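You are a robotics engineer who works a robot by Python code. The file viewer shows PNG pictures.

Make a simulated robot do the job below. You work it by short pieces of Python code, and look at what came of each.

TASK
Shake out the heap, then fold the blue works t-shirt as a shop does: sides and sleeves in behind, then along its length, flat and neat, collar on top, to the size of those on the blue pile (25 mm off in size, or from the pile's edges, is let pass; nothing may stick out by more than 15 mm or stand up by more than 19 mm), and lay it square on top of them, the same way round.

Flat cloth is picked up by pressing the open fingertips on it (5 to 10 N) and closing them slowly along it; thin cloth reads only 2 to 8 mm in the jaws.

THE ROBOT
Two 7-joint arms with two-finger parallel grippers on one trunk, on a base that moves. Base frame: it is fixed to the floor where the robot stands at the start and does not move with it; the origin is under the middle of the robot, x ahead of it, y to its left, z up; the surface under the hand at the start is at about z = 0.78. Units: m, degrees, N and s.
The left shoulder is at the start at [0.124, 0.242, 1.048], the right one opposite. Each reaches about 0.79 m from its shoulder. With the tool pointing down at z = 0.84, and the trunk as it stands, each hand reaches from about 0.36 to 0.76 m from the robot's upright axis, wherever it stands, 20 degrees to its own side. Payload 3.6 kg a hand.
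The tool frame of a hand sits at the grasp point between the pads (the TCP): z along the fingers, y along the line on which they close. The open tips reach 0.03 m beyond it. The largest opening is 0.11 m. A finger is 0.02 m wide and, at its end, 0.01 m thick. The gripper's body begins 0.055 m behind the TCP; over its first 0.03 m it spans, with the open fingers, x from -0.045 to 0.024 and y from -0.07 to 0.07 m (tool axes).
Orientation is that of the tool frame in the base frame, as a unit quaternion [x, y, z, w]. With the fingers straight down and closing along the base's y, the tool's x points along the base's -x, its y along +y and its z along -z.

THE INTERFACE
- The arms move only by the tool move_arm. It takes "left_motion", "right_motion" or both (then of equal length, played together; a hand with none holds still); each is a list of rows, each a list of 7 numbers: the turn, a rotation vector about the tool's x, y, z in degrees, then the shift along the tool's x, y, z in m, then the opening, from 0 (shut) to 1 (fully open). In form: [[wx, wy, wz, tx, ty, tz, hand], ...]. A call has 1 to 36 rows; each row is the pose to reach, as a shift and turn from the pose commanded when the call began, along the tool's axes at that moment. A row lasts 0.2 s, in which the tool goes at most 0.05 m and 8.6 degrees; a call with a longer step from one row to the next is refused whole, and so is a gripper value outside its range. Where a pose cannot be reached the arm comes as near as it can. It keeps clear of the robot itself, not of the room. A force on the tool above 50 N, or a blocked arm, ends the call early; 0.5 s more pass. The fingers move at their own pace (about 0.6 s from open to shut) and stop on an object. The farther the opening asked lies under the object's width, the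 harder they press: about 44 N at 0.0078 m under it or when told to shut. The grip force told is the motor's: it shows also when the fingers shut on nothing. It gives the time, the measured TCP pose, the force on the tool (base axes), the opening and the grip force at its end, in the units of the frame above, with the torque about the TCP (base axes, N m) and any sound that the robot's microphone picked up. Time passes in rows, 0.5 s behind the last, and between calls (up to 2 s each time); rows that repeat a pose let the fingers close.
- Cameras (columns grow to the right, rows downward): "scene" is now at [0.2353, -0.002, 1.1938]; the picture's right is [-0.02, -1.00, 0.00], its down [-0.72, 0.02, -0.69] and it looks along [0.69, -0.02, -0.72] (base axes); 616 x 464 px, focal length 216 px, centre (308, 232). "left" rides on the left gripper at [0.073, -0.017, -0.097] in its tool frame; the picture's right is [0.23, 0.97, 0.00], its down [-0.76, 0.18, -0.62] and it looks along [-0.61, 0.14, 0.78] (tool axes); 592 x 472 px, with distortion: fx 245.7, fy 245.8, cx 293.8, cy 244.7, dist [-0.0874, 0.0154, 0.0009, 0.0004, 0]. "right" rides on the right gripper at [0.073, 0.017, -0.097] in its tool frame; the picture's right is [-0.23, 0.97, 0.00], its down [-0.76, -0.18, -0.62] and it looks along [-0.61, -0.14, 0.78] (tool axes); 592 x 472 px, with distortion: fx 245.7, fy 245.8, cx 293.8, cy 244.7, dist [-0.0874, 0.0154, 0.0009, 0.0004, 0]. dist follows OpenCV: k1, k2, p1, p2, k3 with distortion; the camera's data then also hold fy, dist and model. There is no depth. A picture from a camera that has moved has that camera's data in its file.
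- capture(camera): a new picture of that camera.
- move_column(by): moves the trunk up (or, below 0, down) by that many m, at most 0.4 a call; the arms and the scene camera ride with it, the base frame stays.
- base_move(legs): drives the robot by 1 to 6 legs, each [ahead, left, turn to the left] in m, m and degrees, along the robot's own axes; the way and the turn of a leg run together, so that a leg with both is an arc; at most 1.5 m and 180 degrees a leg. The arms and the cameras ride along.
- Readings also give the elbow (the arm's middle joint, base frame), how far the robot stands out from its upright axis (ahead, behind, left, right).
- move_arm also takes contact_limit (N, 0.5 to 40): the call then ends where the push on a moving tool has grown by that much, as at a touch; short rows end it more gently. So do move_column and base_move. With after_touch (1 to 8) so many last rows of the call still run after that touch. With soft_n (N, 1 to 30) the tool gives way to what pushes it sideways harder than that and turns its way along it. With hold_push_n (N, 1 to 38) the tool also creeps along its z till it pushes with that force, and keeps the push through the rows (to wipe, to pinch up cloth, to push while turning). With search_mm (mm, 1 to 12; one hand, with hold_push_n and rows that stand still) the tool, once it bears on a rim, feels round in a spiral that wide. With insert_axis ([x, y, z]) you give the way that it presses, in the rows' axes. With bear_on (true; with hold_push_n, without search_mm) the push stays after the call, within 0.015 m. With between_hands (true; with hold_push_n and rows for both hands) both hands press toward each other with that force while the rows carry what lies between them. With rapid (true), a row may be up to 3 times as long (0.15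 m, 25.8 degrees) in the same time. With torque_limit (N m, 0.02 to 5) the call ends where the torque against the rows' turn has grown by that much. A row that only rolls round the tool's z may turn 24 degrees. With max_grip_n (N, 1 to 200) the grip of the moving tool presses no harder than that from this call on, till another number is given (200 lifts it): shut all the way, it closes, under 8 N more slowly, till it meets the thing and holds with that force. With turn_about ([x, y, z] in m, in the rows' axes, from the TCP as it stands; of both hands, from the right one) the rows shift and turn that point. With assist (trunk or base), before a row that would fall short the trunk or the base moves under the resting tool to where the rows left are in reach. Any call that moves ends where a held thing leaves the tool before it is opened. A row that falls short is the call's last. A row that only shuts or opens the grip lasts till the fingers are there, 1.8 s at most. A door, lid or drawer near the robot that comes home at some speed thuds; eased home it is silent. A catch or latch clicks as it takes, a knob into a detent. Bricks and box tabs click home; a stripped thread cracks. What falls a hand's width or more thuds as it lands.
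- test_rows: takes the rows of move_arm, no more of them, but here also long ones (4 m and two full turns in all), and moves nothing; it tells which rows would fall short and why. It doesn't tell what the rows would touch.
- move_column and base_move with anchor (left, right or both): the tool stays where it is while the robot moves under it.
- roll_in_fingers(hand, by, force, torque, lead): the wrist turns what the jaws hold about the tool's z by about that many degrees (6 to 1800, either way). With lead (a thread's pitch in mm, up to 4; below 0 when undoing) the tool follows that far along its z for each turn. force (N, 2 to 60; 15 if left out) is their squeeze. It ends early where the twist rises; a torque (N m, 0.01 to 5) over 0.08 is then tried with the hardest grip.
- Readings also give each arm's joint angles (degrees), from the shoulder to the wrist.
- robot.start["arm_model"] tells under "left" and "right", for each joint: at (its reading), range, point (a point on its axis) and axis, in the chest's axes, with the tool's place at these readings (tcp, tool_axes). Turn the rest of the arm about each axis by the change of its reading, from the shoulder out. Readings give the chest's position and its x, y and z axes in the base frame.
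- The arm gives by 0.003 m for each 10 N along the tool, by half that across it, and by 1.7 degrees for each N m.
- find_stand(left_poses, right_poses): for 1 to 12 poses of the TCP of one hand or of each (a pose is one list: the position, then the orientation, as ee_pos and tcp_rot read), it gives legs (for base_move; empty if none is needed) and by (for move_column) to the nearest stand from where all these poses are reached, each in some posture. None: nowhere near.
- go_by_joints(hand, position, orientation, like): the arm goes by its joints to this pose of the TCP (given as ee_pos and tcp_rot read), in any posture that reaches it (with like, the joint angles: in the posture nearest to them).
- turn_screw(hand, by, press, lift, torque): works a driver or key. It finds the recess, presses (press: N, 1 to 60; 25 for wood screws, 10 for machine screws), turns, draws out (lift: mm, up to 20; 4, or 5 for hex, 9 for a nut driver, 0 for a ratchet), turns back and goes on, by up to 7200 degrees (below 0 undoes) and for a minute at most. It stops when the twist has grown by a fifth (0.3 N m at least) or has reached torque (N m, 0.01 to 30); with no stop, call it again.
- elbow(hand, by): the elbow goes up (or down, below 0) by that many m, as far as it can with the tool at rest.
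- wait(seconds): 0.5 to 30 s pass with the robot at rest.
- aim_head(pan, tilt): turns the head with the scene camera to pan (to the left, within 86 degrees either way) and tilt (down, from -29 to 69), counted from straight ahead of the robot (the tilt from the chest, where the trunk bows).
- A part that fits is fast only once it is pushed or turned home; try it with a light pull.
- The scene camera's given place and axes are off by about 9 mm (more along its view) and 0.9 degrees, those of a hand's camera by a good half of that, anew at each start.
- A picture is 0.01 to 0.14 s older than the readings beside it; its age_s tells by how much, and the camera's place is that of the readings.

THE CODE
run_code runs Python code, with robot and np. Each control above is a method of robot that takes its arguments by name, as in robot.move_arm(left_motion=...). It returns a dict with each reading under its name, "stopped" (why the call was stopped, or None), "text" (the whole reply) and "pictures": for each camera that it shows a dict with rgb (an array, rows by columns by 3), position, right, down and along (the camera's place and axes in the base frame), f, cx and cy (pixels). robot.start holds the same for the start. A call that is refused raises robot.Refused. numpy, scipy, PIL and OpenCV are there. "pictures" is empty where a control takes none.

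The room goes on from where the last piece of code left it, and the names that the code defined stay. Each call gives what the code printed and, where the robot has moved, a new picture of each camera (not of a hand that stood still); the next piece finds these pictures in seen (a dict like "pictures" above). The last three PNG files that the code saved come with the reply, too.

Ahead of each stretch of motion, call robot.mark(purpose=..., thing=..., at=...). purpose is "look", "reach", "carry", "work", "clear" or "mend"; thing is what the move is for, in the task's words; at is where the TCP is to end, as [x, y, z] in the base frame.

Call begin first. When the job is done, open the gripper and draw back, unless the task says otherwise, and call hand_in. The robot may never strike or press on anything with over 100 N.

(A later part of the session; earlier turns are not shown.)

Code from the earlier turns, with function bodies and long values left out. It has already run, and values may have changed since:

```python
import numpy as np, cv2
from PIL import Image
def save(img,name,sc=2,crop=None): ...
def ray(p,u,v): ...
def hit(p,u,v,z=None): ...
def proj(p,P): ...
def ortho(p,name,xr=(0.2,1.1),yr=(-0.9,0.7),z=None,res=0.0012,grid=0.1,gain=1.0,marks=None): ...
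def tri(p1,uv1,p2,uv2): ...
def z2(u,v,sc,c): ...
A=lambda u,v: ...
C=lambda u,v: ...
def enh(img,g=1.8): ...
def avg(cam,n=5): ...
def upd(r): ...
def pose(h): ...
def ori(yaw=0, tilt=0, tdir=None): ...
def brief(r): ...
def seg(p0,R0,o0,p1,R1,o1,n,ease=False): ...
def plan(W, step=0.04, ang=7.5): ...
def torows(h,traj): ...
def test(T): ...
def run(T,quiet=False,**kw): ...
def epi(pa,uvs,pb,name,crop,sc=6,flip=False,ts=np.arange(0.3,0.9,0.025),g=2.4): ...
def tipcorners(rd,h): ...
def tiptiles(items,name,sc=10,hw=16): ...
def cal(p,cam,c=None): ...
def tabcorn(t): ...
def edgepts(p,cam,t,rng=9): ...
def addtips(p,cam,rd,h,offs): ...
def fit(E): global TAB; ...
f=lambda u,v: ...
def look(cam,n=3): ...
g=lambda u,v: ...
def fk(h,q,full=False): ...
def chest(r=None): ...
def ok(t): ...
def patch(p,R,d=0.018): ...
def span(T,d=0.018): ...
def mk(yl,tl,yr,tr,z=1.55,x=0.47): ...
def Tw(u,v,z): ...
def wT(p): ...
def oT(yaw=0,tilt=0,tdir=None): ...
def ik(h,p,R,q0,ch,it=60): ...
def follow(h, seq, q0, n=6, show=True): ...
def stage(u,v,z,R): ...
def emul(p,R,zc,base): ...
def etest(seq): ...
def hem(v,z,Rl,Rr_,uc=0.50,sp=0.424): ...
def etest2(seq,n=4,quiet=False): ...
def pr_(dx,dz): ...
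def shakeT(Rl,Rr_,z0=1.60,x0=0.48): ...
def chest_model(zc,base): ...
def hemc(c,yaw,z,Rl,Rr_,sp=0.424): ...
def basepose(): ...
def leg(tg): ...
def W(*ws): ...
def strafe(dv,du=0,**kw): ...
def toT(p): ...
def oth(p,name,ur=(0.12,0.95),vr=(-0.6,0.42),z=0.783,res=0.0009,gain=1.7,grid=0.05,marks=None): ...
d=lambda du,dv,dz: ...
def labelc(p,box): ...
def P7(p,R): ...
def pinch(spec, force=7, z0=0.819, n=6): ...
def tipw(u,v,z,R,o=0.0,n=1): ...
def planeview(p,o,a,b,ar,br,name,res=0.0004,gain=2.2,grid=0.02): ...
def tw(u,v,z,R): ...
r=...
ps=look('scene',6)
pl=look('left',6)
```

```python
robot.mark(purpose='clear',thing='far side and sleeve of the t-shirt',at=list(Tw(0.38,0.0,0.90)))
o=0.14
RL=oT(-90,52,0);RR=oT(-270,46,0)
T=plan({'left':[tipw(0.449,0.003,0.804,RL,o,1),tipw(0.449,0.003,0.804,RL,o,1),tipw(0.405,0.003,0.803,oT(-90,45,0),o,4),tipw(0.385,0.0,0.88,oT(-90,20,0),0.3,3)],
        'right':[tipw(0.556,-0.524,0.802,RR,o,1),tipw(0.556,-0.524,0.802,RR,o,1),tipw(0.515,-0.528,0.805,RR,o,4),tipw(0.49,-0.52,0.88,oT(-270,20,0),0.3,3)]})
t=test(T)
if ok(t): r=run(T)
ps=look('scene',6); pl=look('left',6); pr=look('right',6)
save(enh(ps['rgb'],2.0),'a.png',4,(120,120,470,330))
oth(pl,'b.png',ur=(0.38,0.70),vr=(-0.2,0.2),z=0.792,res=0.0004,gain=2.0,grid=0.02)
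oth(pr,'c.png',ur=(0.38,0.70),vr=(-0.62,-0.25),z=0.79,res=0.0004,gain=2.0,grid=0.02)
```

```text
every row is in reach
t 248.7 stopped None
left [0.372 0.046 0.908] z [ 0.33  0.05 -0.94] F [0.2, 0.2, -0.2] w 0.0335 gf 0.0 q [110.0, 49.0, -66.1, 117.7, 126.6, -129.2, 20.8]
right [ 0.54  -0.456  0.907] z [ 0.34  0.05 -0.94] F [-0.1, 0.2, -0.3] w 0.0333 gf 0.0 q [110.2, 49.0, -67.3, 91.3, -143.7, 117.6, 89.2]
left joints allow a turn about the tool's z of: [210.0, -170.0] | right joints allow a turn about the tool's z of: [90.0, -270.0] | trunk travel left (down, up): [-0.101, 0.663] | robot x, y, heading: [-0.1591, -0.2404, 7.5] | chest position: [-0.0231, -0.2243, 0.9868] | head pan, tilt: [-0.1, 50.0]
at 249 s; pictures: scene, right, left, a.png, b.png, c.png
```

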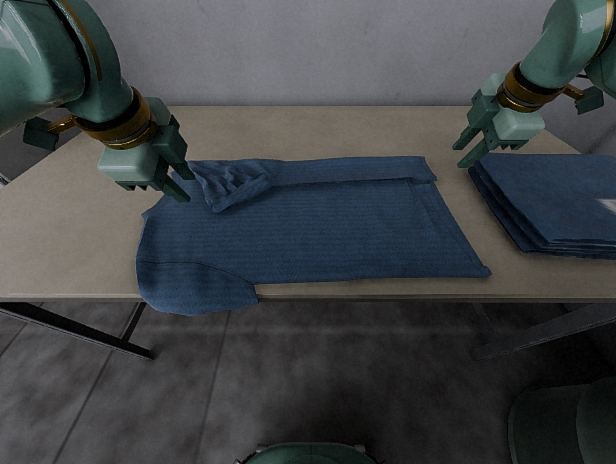

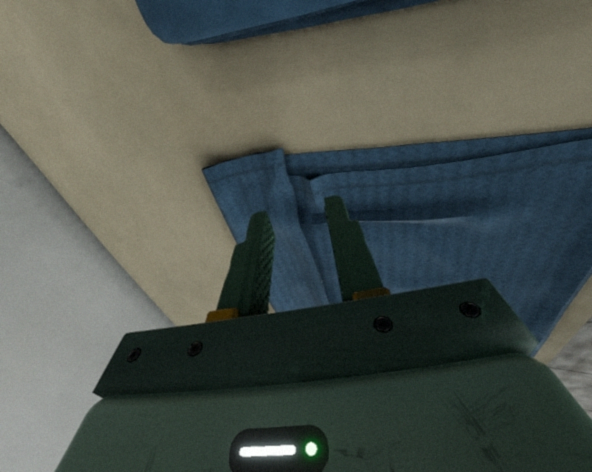

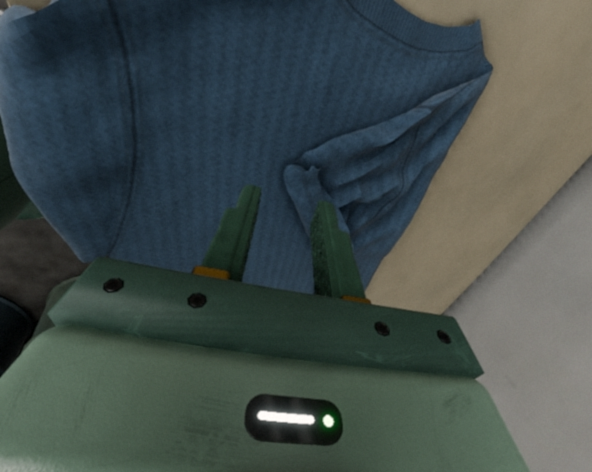

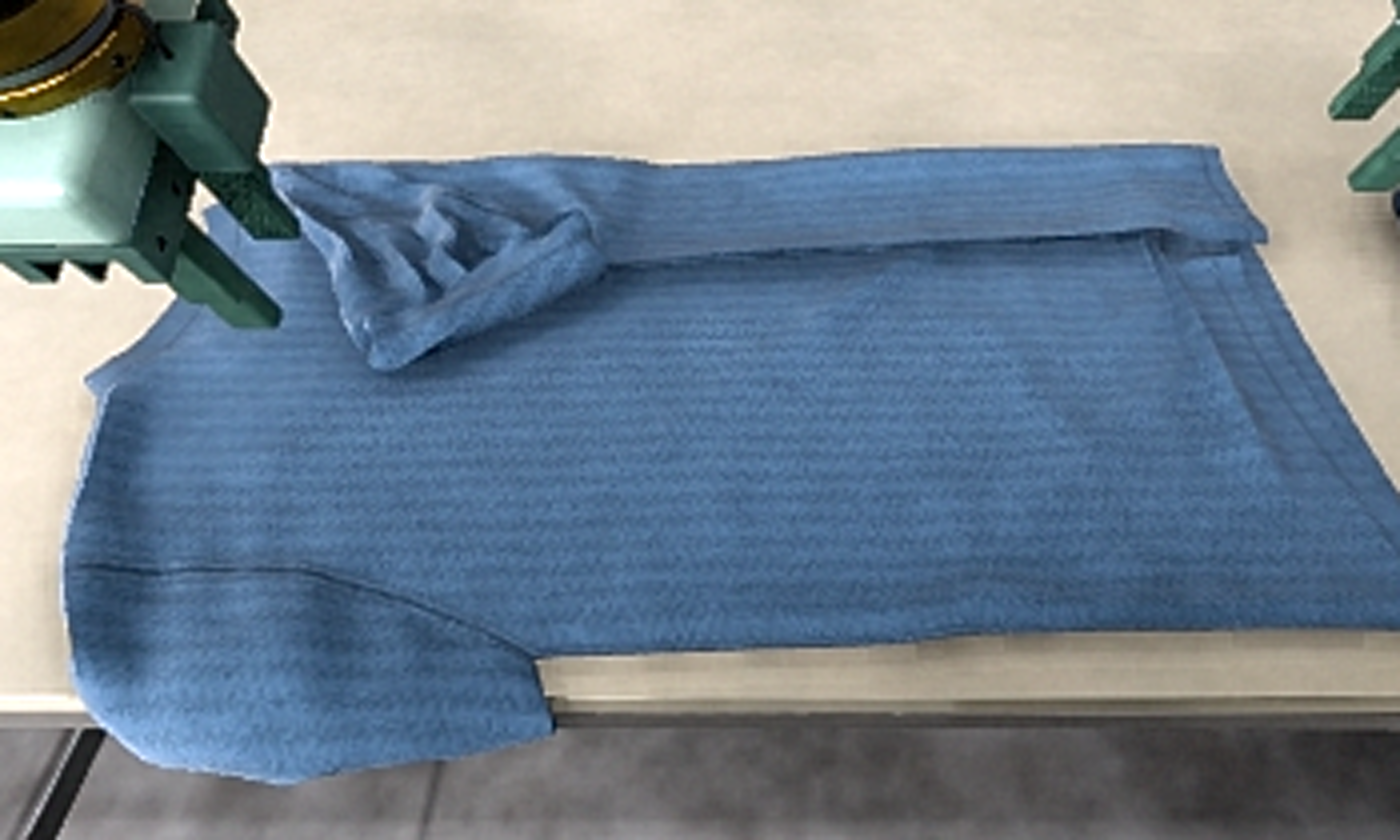

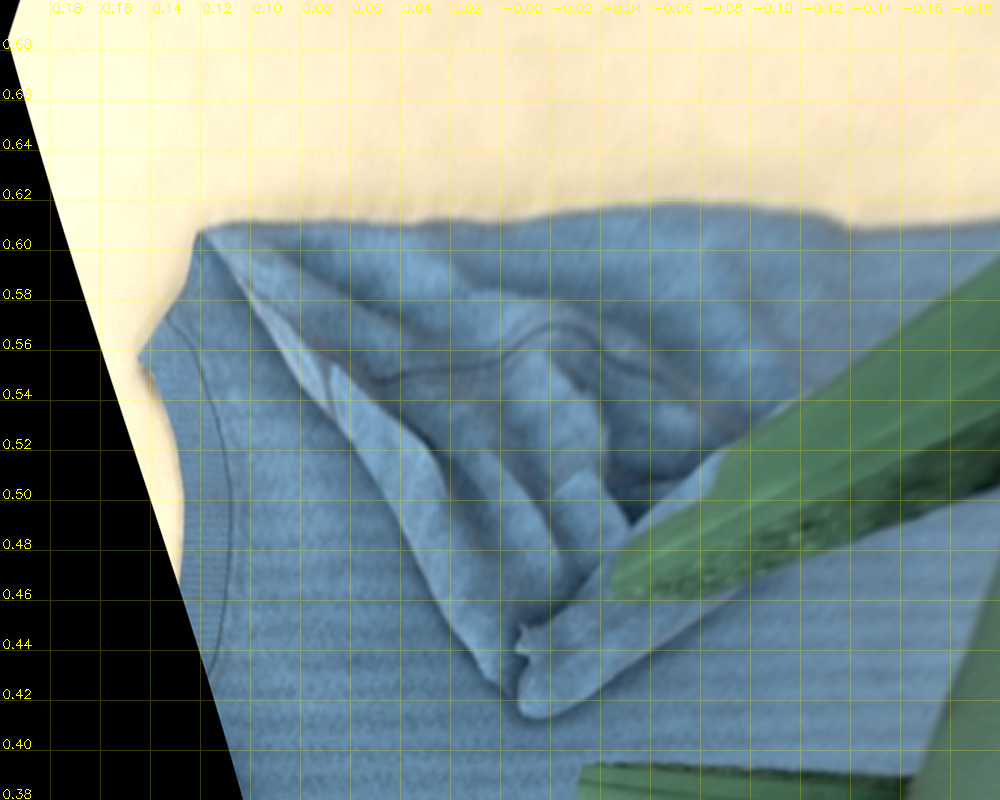

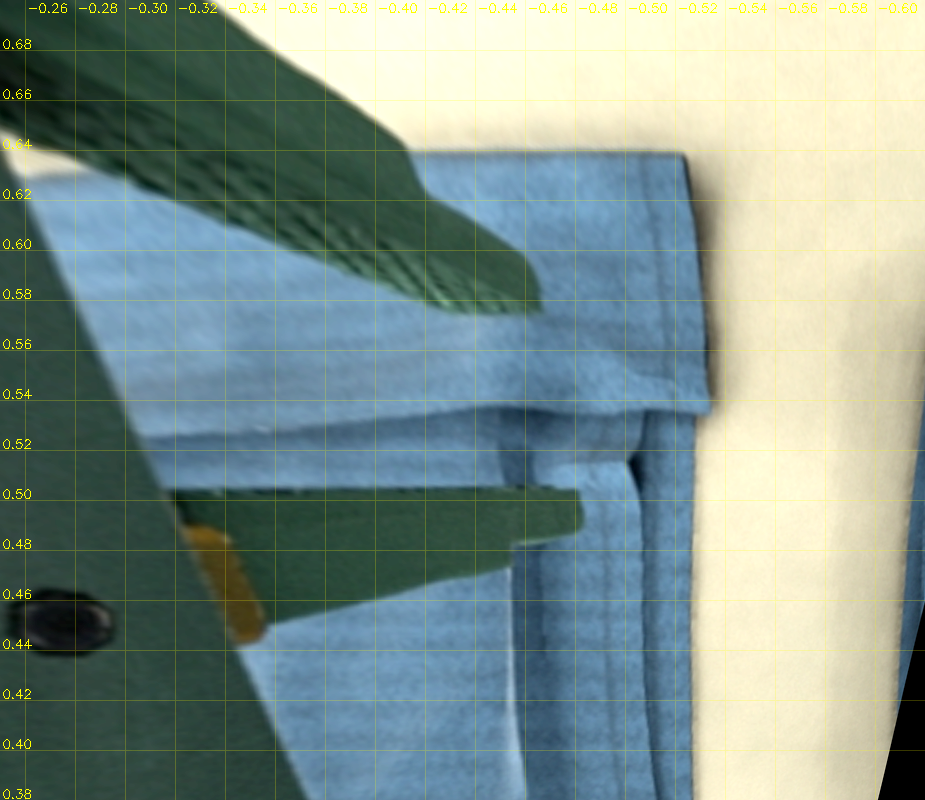

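```python
ps=look('scene',12); pl=look('left',12)
save(enh(ps['rgb'],2.4),'a.png',13,(180,150,285,222))
save(enh(pl['rgb'],2.2),'b.png',5,(265,50,505,290))
save(enh(ps['rgb'],2.4),'c.png',9,(125,240,275,330))
```

```text
at 249 s; pictures: a.png, b.png, c.png
```

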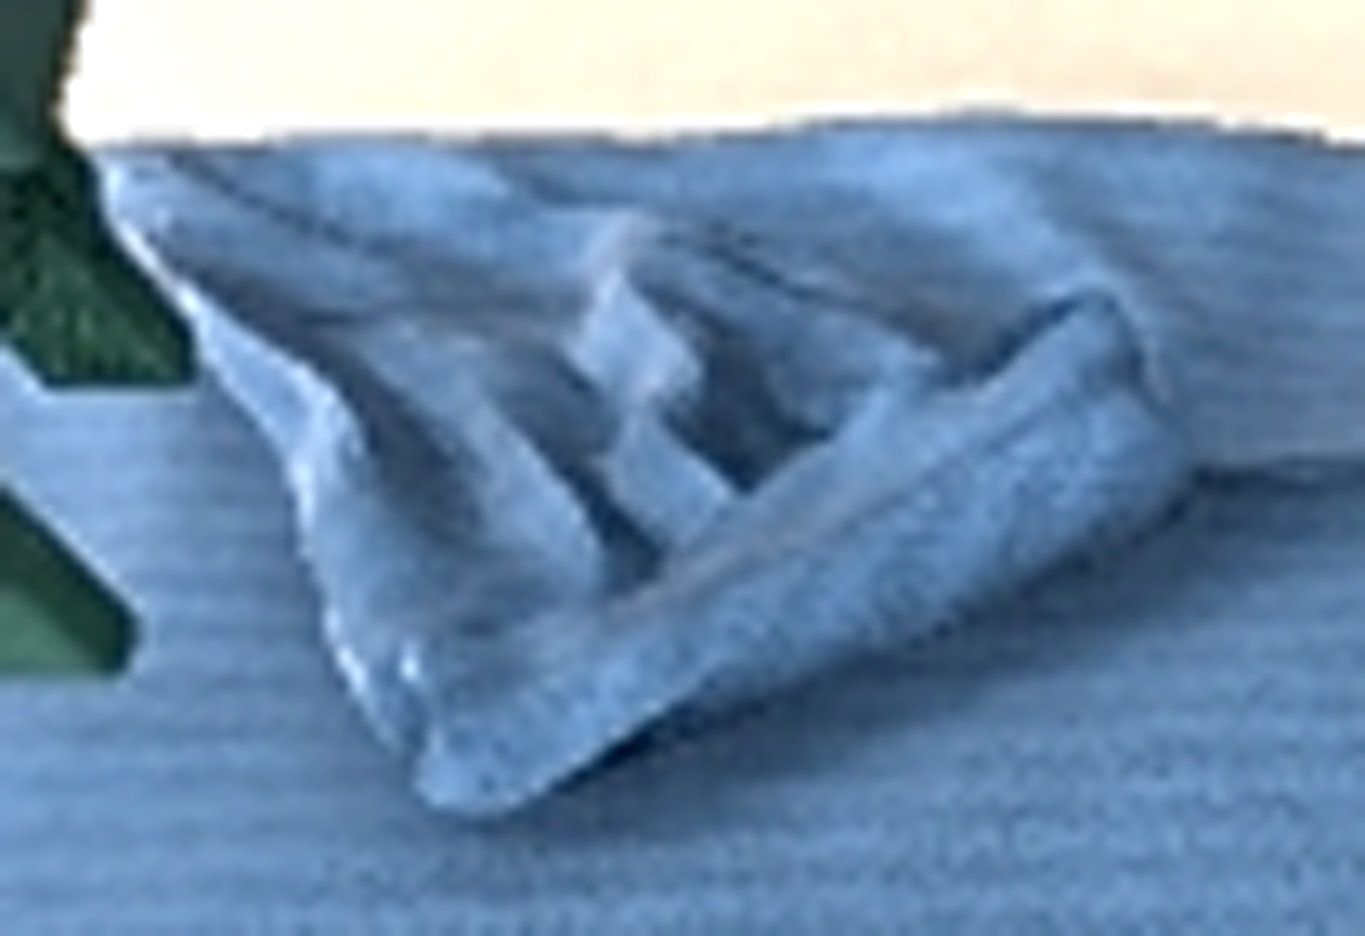

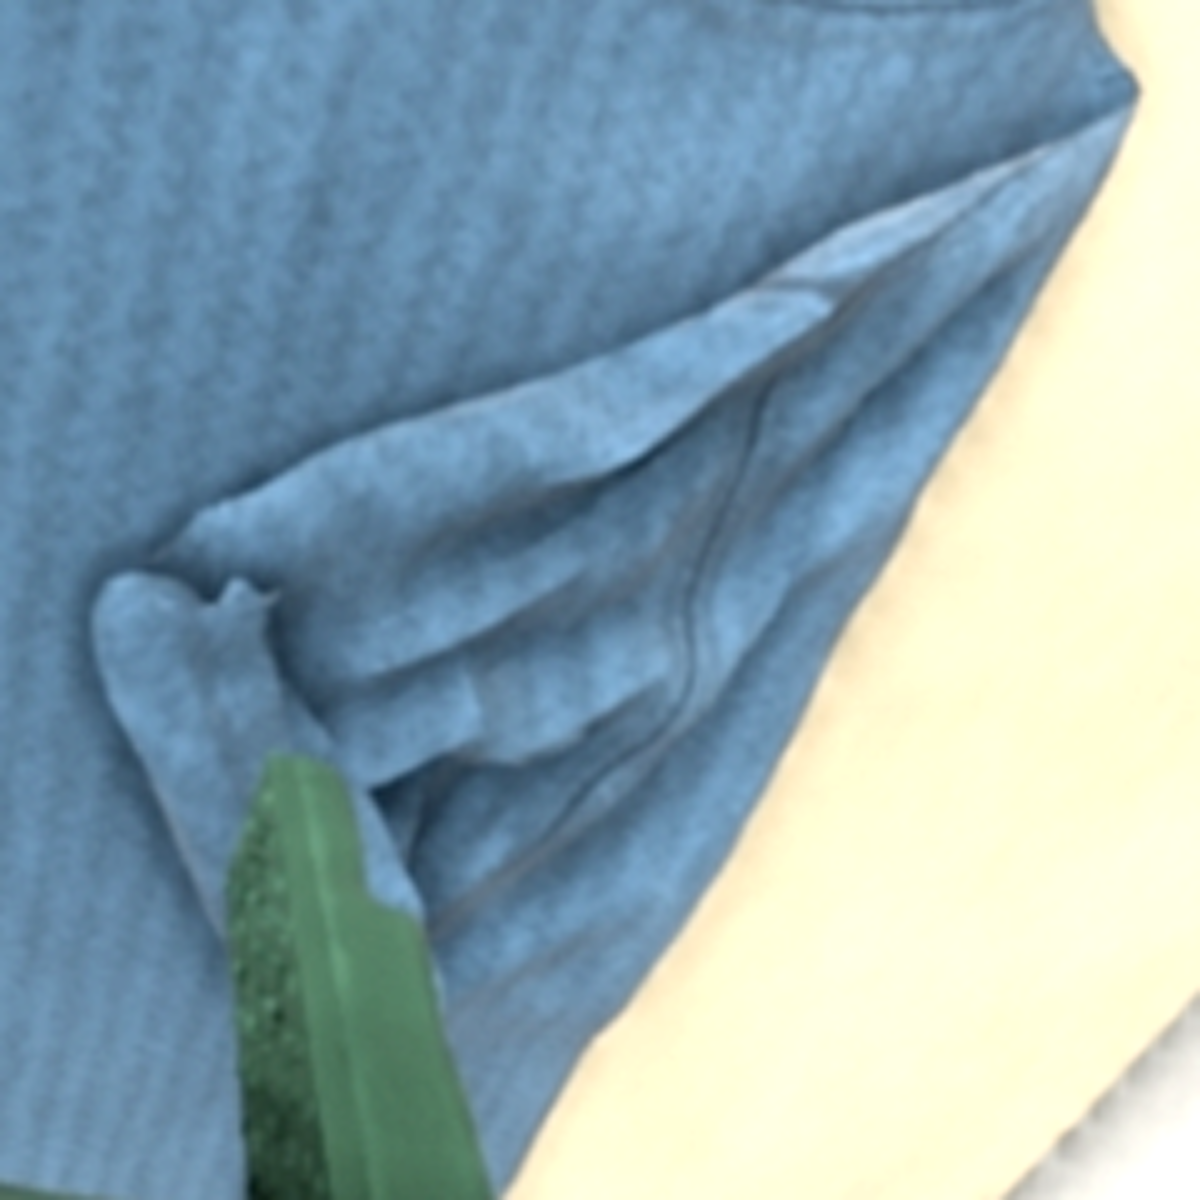

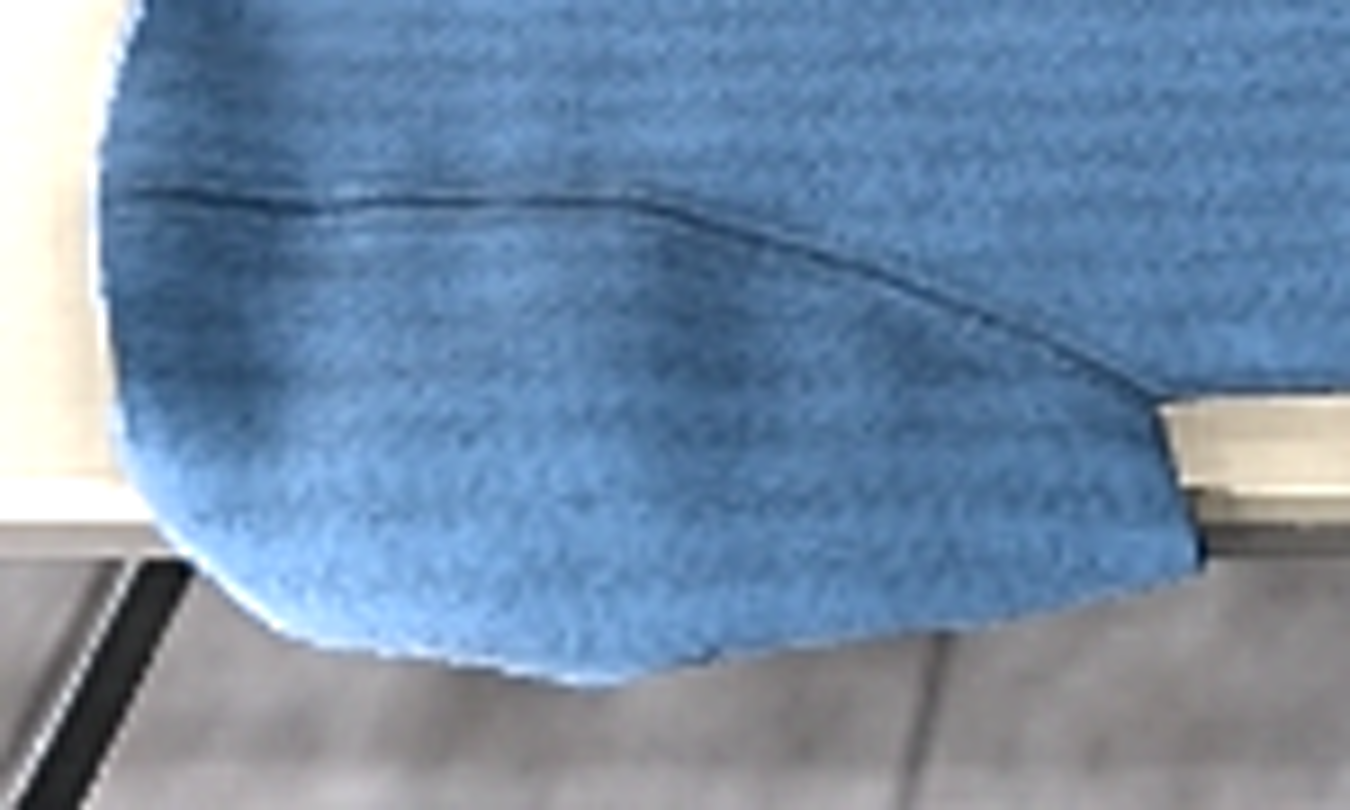

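```python
cs=(180,150);cl=(265,50)
for nm,a,b in [('spike',(410,645),(240,583)),('round tip',(430,790),(110,590)),('seam bump',(660,240),(690,690)),('T',(195,300),(830,295)),('ridge',(625,405),(470,740)),('ridge2',(690,370),(530,765)),('topedge',(335,400),(625,462)),('foldend',(105,160),(1130,105))]:
    P,e=tri(ps,z2(*a,13,cs),pl,z2(*b,5,cl));print(nm,wT(P).round(3),round(e,4))
```

```text
spike [ 0.435 -0.002  0.807] 0.0046
round tip [ 0.414 -0.009  0.798] 0.0013
seam bump [ 0.558 -0.015  0.804] 0.002
T [0.539 0.069 0.804] 0.0003
ridge [ 0.493 -0.026  0.814] 0.0017
ridge2 [ 0.513 -0.033  0.81 ] 0.0029
topedge [0.507 0.032 0.806] 0.0002
foldend [0.613 0.119 0.787] 0.0002
at 249 s; pictures: none, as the robot has not moved
```

```python
robot.mark(purpose='work',thing='far sleeve and hem of the t-shirt (smoothing)',at=list(Tw(0.40,-0.11,0.821)))
RL=oT(-143);RR=oT(-270);ol=0.07/0.11;orr=0.08/0.11
T=plan({'left':[(Tw(0.515,-0.02,0.875),RL,ol),(Tw(0.52,-0.018,0.822),RL,ol,3),(Tw(0.40,-0.108,0.820),RL,ol,9),(Tw(0.395,-0.09,0.88),oT(-125),ol,2)],
        'right':[(Tw(0.455,-0.42,0.87),RR,orr),(Tw(0.455,-0.415,0.8175),RR,orr,3),(Tw(0.455,-0.54,0.8175),RR,orr,9),(Tw(0.43,-0.54,0.88),RR,0.5,2)]})
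t=test(T)
if ok(t): r=run(T)
ps=look('scene',6); pl=look('left',6); pr=look('right',6)
save(enh(ps['rgb'],2.0),'a.png',4,(120,120,470,330))
oth(pl,'b.png',ur=(0.34,0.68),vr=(-0.2,0.2),z=0.792,res=0.0004,gain=2.0,grid=0.02)
oth(pr,'c.png',ur=(0.22,0.68),vr=(-0.62,-0.25),z=0.787,res=0.0005,gain=2.0,grid=0.02)
```

```text
every row is in reach
t 253.8 stopped None
left [ 0.403 -0.04   0.88 ] z [ 0. -0. -1.] F [0.2, 0.1, -0.5] w 0.0704 gf 0.0 q [114.9, 29.6, -77.1, 94.4, 140.8, -130.5, -12.5]
right [ 0.494 -0.482  0.88 ] z [ 0.  0. -1.] F [0.6, -0.3, -0.6] w 0.0552 gf 0.0 q [115.2, 50.5, -77.8, 86.7, -137.3, 132.0, 78.4]
left joints allow a turn about the tool's z of: [180.0, -230.0] | right joints allow a turn about the tool's z of: [110.0, -260.0] | trunk travel left (down, up): [-0.101, 0.663] | robot x, y, heading: [-0.1591, -0.2404, 7.5] | chest position: [-0.0232, -0.2245, 0.9871] | head pan, tilt: [-0.1, 50.0]
at 254 s; pictures: scene, right, left, a.png, b.png, c.png
```

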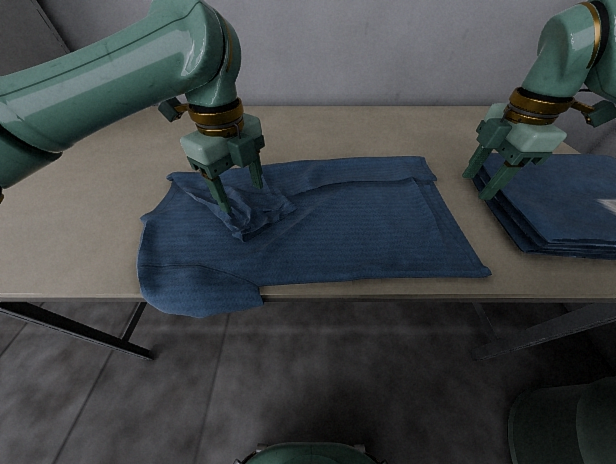

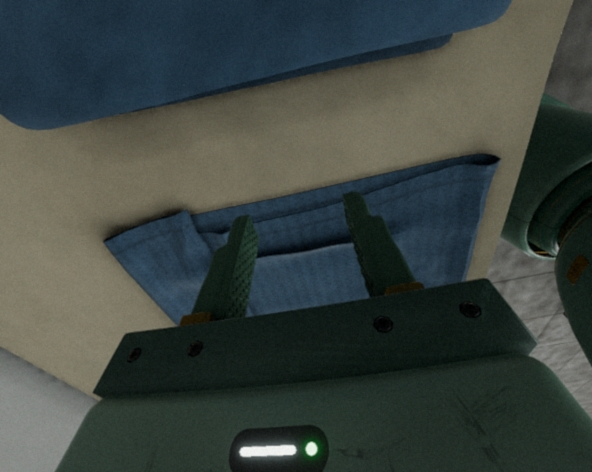

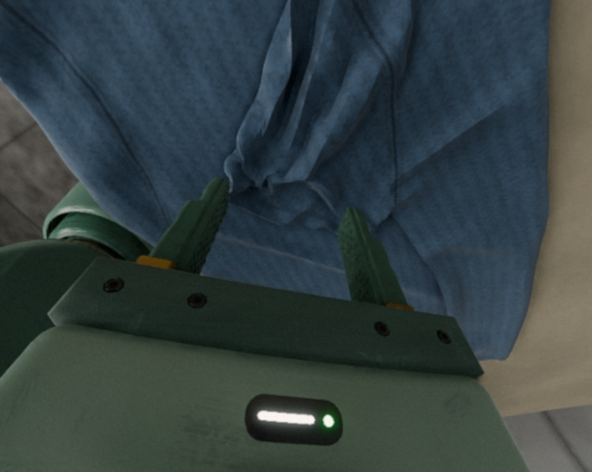

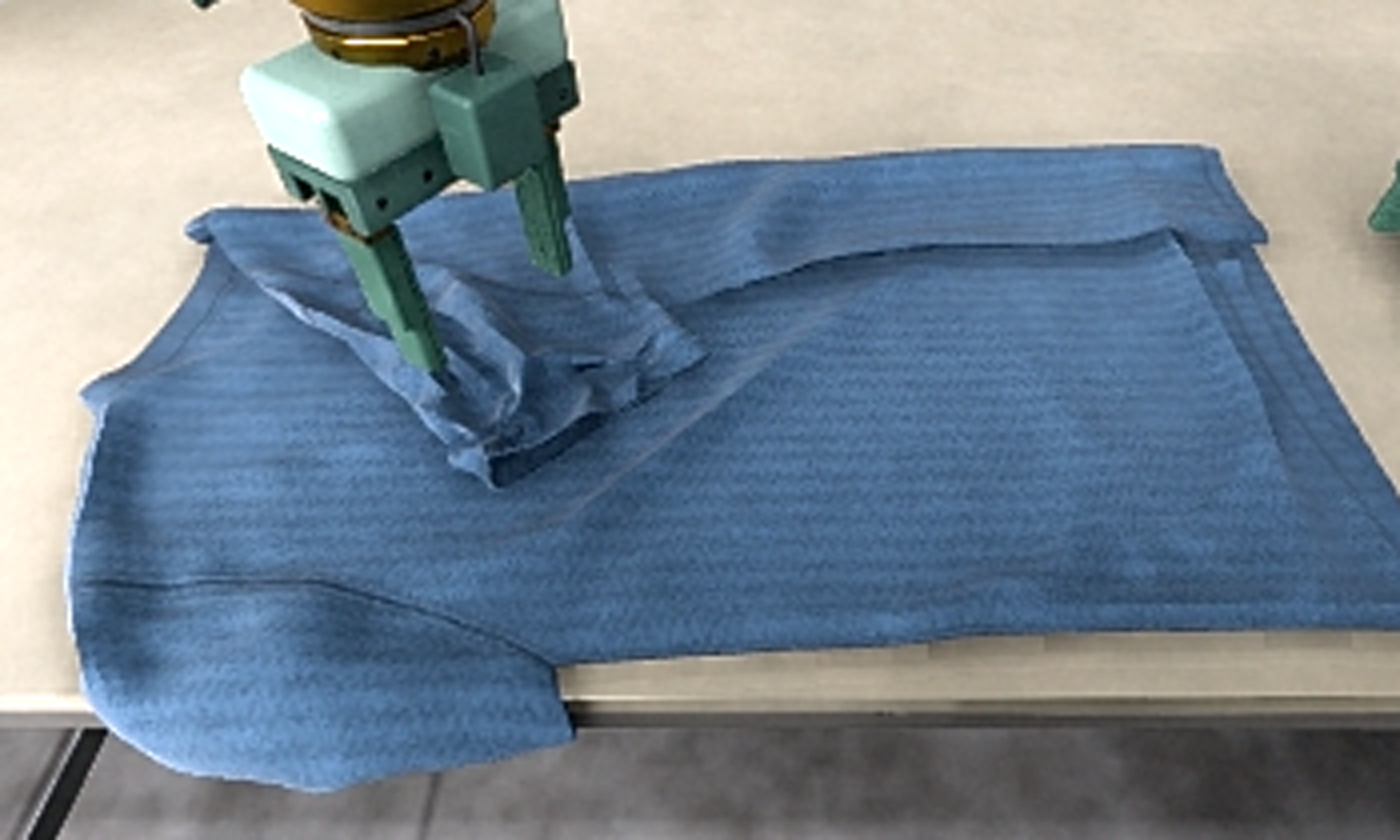

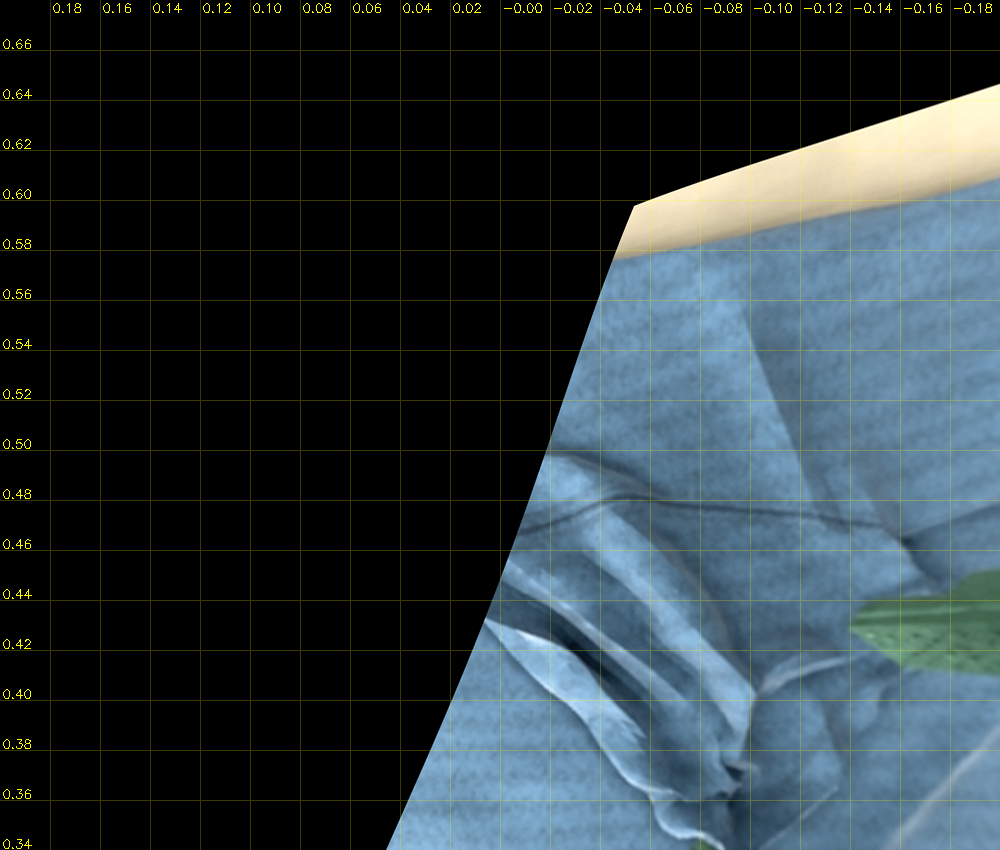

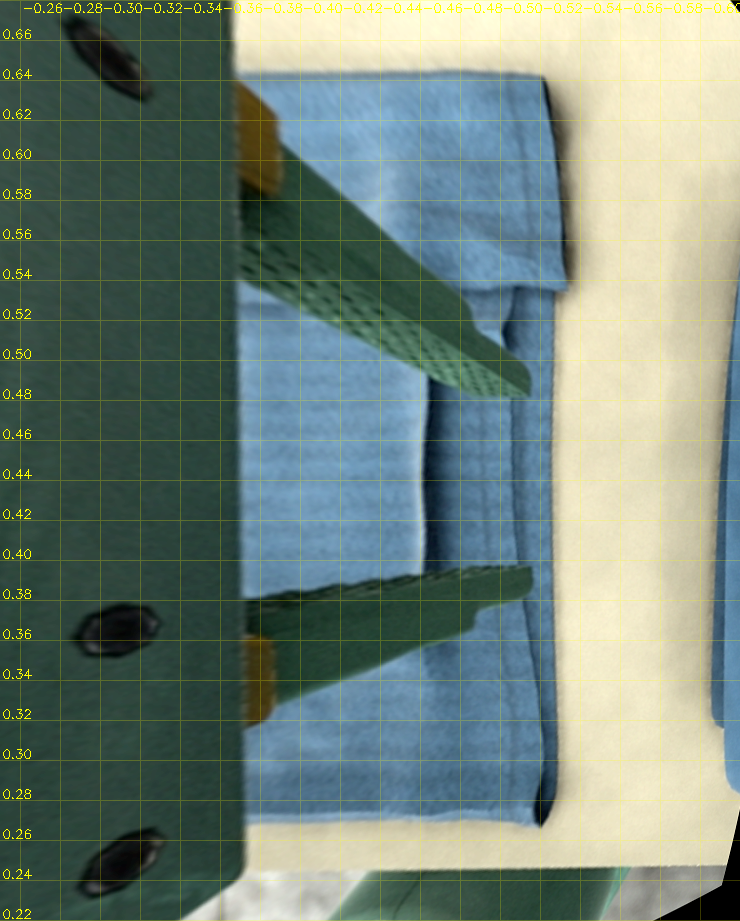

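```python
ps=look('scene',12); pl=look('left',12)
save(enh(ps['rgb'],2.4),'a.png',9,(155,155,310,255))
save(enh(pl['rgb'],2.2),'b.png',5,(180,0,450,260))
oth(ps,'c.png',ur=(0.14,0.72),vr=(-0.6,0.2),z=0.79,res=0.0006,gain=2.2,grid=0.05)
```

```text
at 254 s; pictures: a.png, b.png, c.png
```

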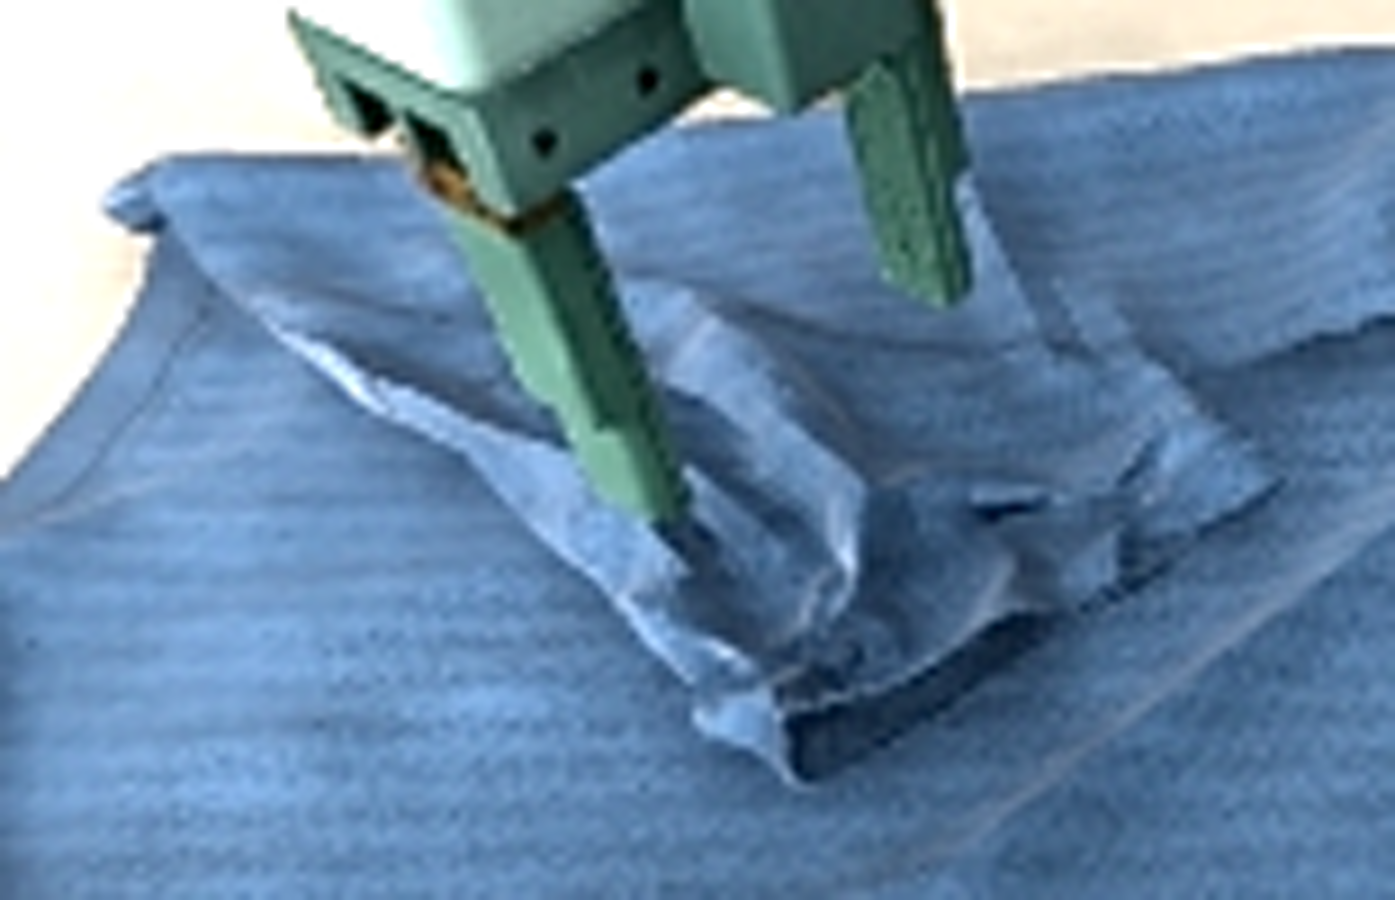

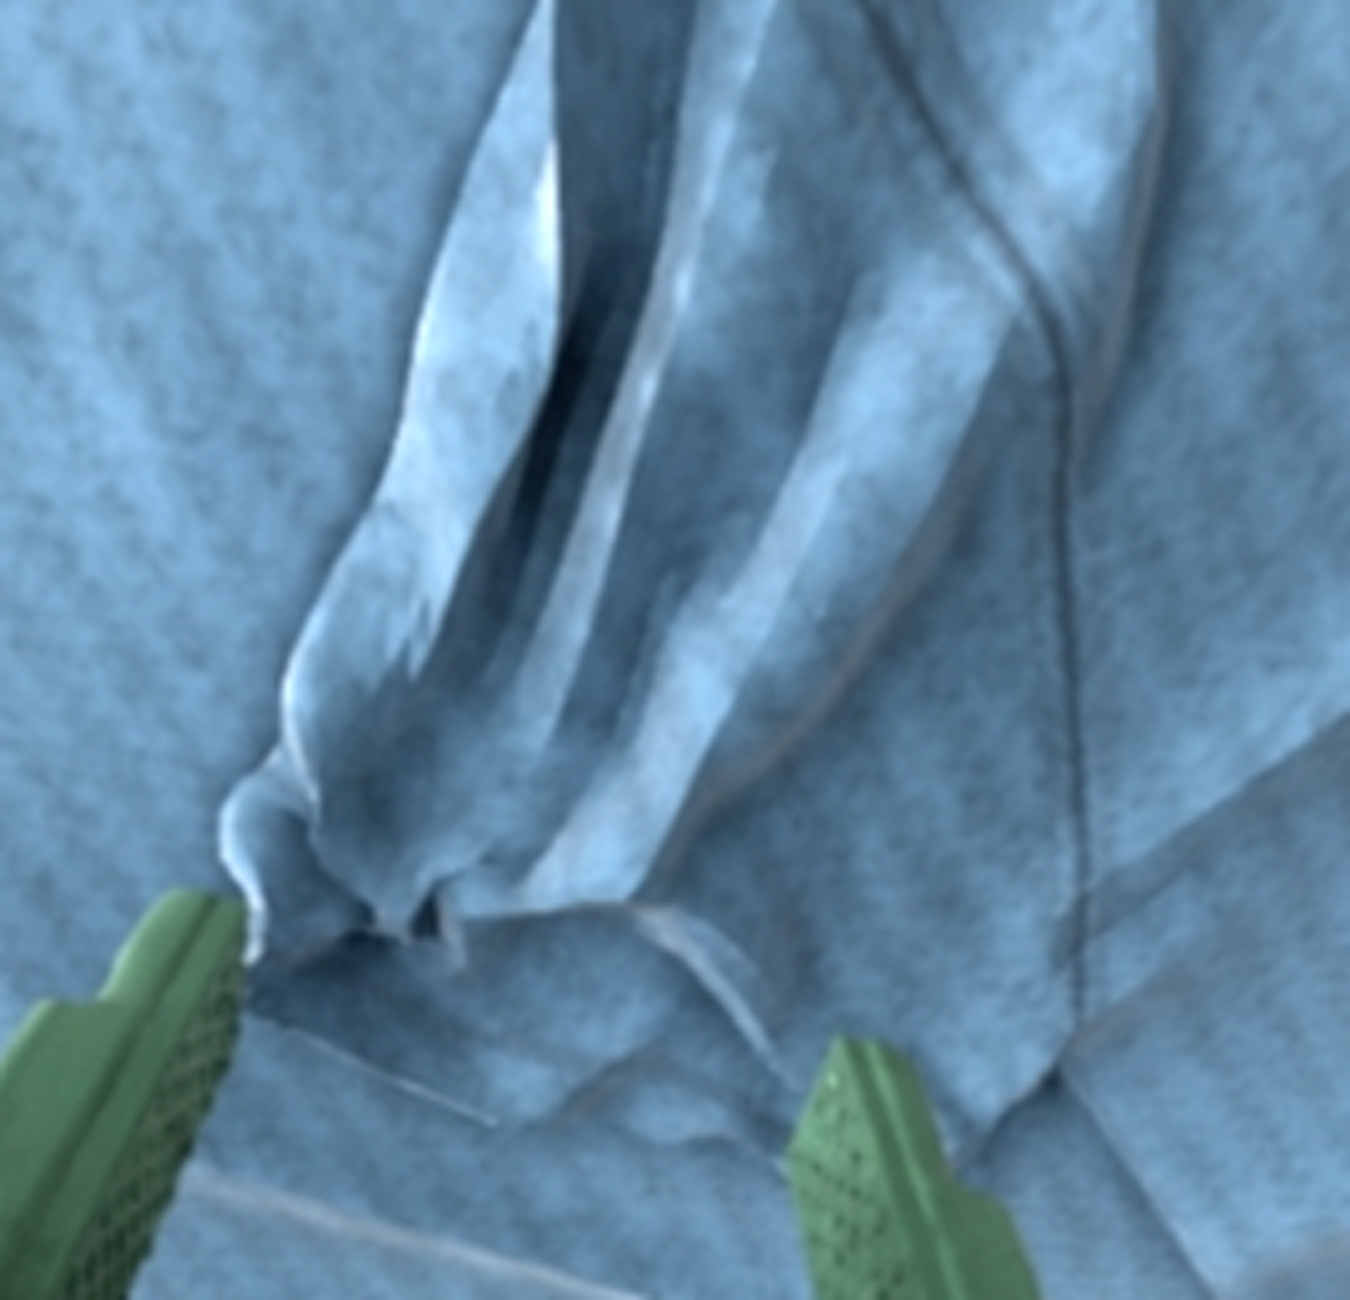

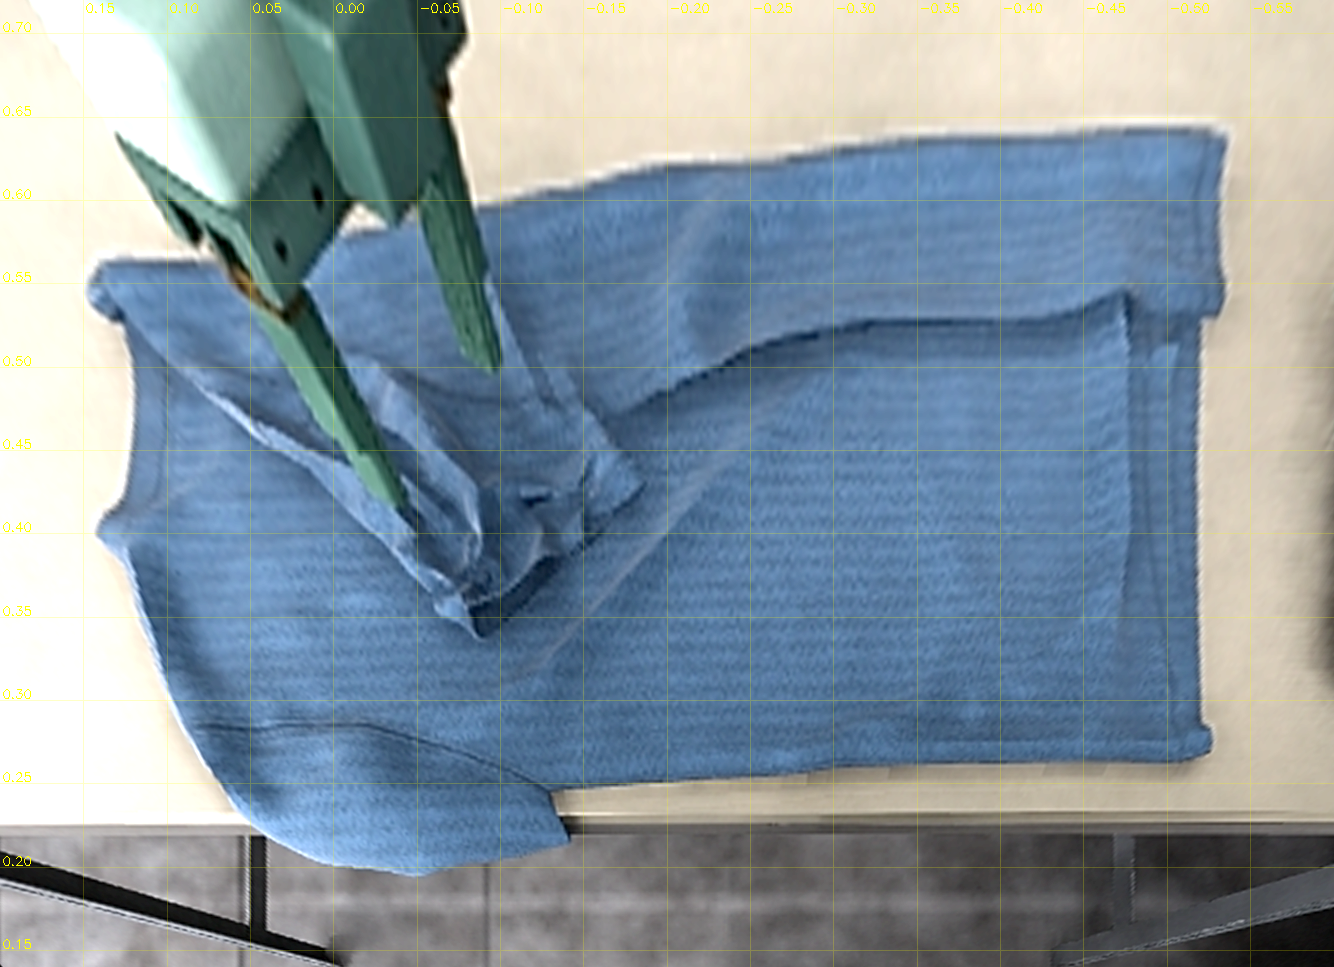

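```python
cl=(180,0)
pts={'r0':(550,20),'r1':(552,200),'r2':(545,380),'r3':(440,620),'c1':(290,690),'c2':(318,815),'c3':(222,830),'spike':(400,935),'p':(640,905),'back':(490,1120),'A':(1060,1070)}
sc=10;cs=(175,165,310,255)
im=cv2.resize(enh(ps['rgb'],2.4)[cs[1]:cs[3],cs[0]:cs[2]],None,fx=sc,fy=sc,interpolation=cv2.INTER_CUBIC)
for k,q in pts.items():
    uv=z2(*q,5,cl);P=np.array([hit(pl,*uv,z=z) for z in (0.79,0.80,0.81,0.82)])
    print(k,[wT(x).round(3)[:2].tolist() for x in P])
    w=(proj(ps,P)-cs[:2]+.5)*sc
    for i,x in enumerate(w): cv2.circle(im,(int(x[0]),int(x[1])),3,[(255,0,0),(255,160,0),(255,255,0),(0,255,0)][i],-1)
    cv2.putText(im,k,(int(w[3][0])-20,int(w[3][1])-8),0,0.5,(255,255,255),1)
Image.fromarray(im).save('a.png')
```

```text
r0 [[0.432, 0.005], [0.432, 0.003], [0.431, 0.002], [0.431, 0.001]]
r1 [[0.426, -0.012], [0.426, -0.012], [0.426, -0.013], [0.426, -0.013]]
r2 [[0.418, -0.03], [0.418, -0.029], [0.418, -0.029], [0.419, -0.028]]
r3 [[0.392, -0.052], [0.394, -0.051], [0.396, -0.049], [0.397, -0.047]]
c1 [[0.367, -0.053], [0.37, -0.051], [0.373, -0.05], [0.376, -0.048]]
c2 [[0.362, -0.072], [0.365, -0.069], [0.369, -0.066], [0.372, -0.064]]
c3 [[0.347, -0.068], [0.351, -0.066], [0.355, -0.063], [0.359, -0.061]]
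spike [[0.365, -0.095], [0.368, -0.091], [0.371, -0.087], [0.375, -0.084]]
p [[0.404, -0.105], [0.406, -0.1], [0.407, -0.096], [0.408, -0.092]]
back [[0.364, -0.135], [0.367, -0.129], [0.371, -0.123], [0.374, -0.117]]
A [[0.466, -0.162], [0.464, -0.155], [0.461, -0.147], [0.459, -0.14]]
at 254 s; pictures: a.png
```

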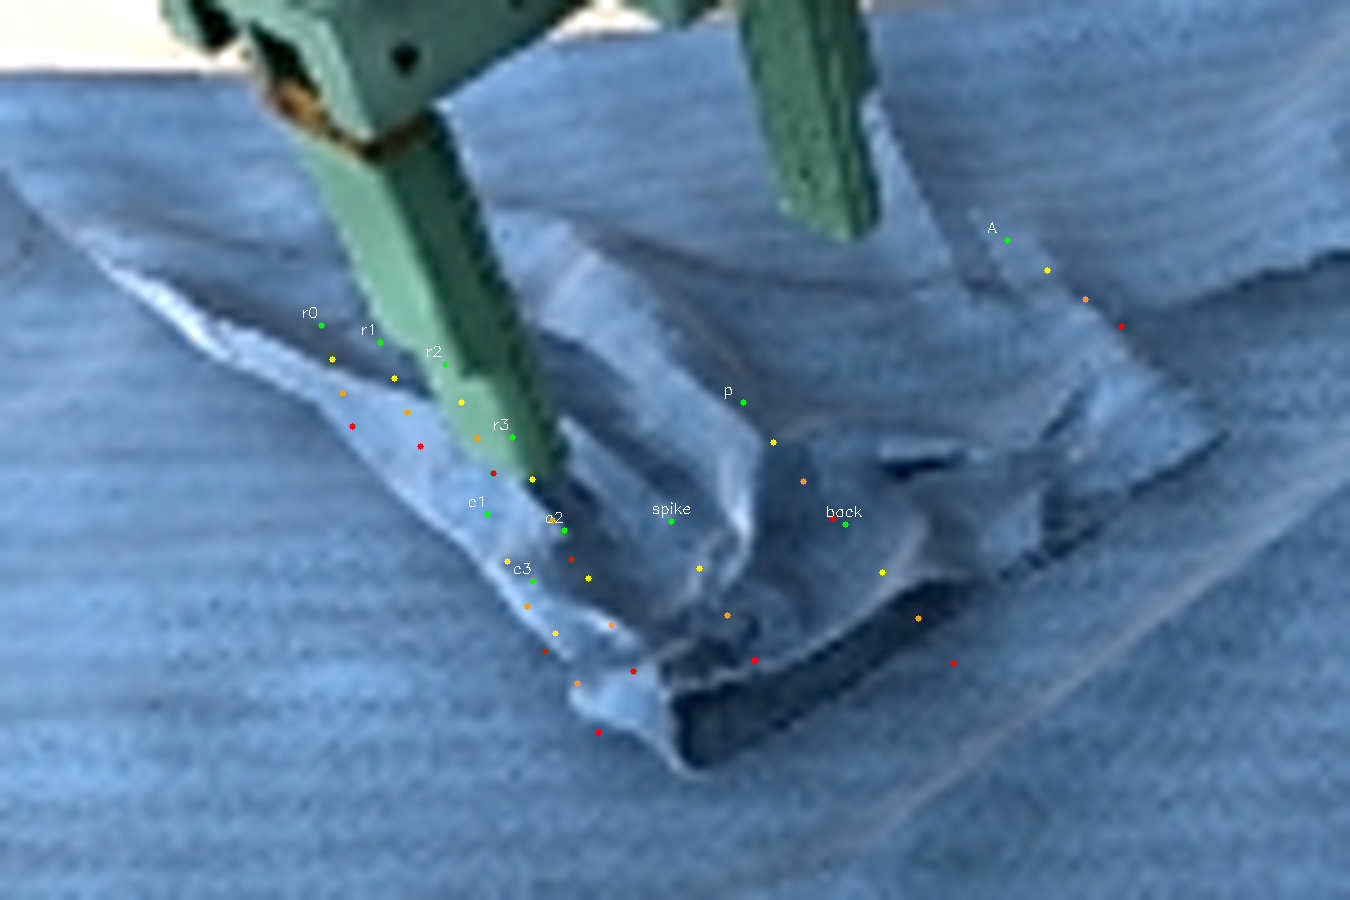

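```python
for z in (0.795,0.805): print(wT(hit(ps,*z2(225,338,10,(175,165)),z=z)).round(3))
robot.mark(purpose='mend',thing='far shoulder of the t-shirt',at=list(Tw(0.475,0.045,0.82)))
T=plan({'left':[(Tw(0.47,0.04,0.868),oT(-134),0.04/0.11,4)]})
t=test(T)
if ok(t): r=run(T)
ps=look('scene',6); pl2=look('left',8)
oth(pl2,'a.png',ur=(0.34,0.64),vr=(-0.14,0.2),z=0.797,res=0.0003,gain=2.0,grid=0.02)
save(enh(pl2['rgb'],2.0),'b.png',3,(120,0,520,300))
```

```text
[0.455 0.038 0.795]
[0.444 0.031 0.805]
every row is in reach
t 255.5 stopped None
left [0.462 0.098 0.868] z [-0. -0. -1.] F [0.5, 0.3, -0.2] w 0.0405 gf 0.1 q [107.8, 35.8, -66.9, 75.7, 135.1, -140.0, -42.5]
right [ 0.494 -0.482  0.88 ] z [ 0. -0. -1.] F [-0.2, 0.3, -0.5] w 0.0552 gf 0.0 q [115.3, 50.4, -77.8, 86.7, -137.3, 132.2, 78.3]
left joints allow a turn about the tool's z of: [140.0, -250.0] | trunk travel left (down, up): [-0.101, 0.663] | robot x, y, heading: [-0.159, -0.2404, 7.5] | chest position: [-0.0229, -0.2243, 0.9865] | head pan, tilt: [-0.1, 50.0]
at 256 s; pictures: scene, left, a.png, b.png
```

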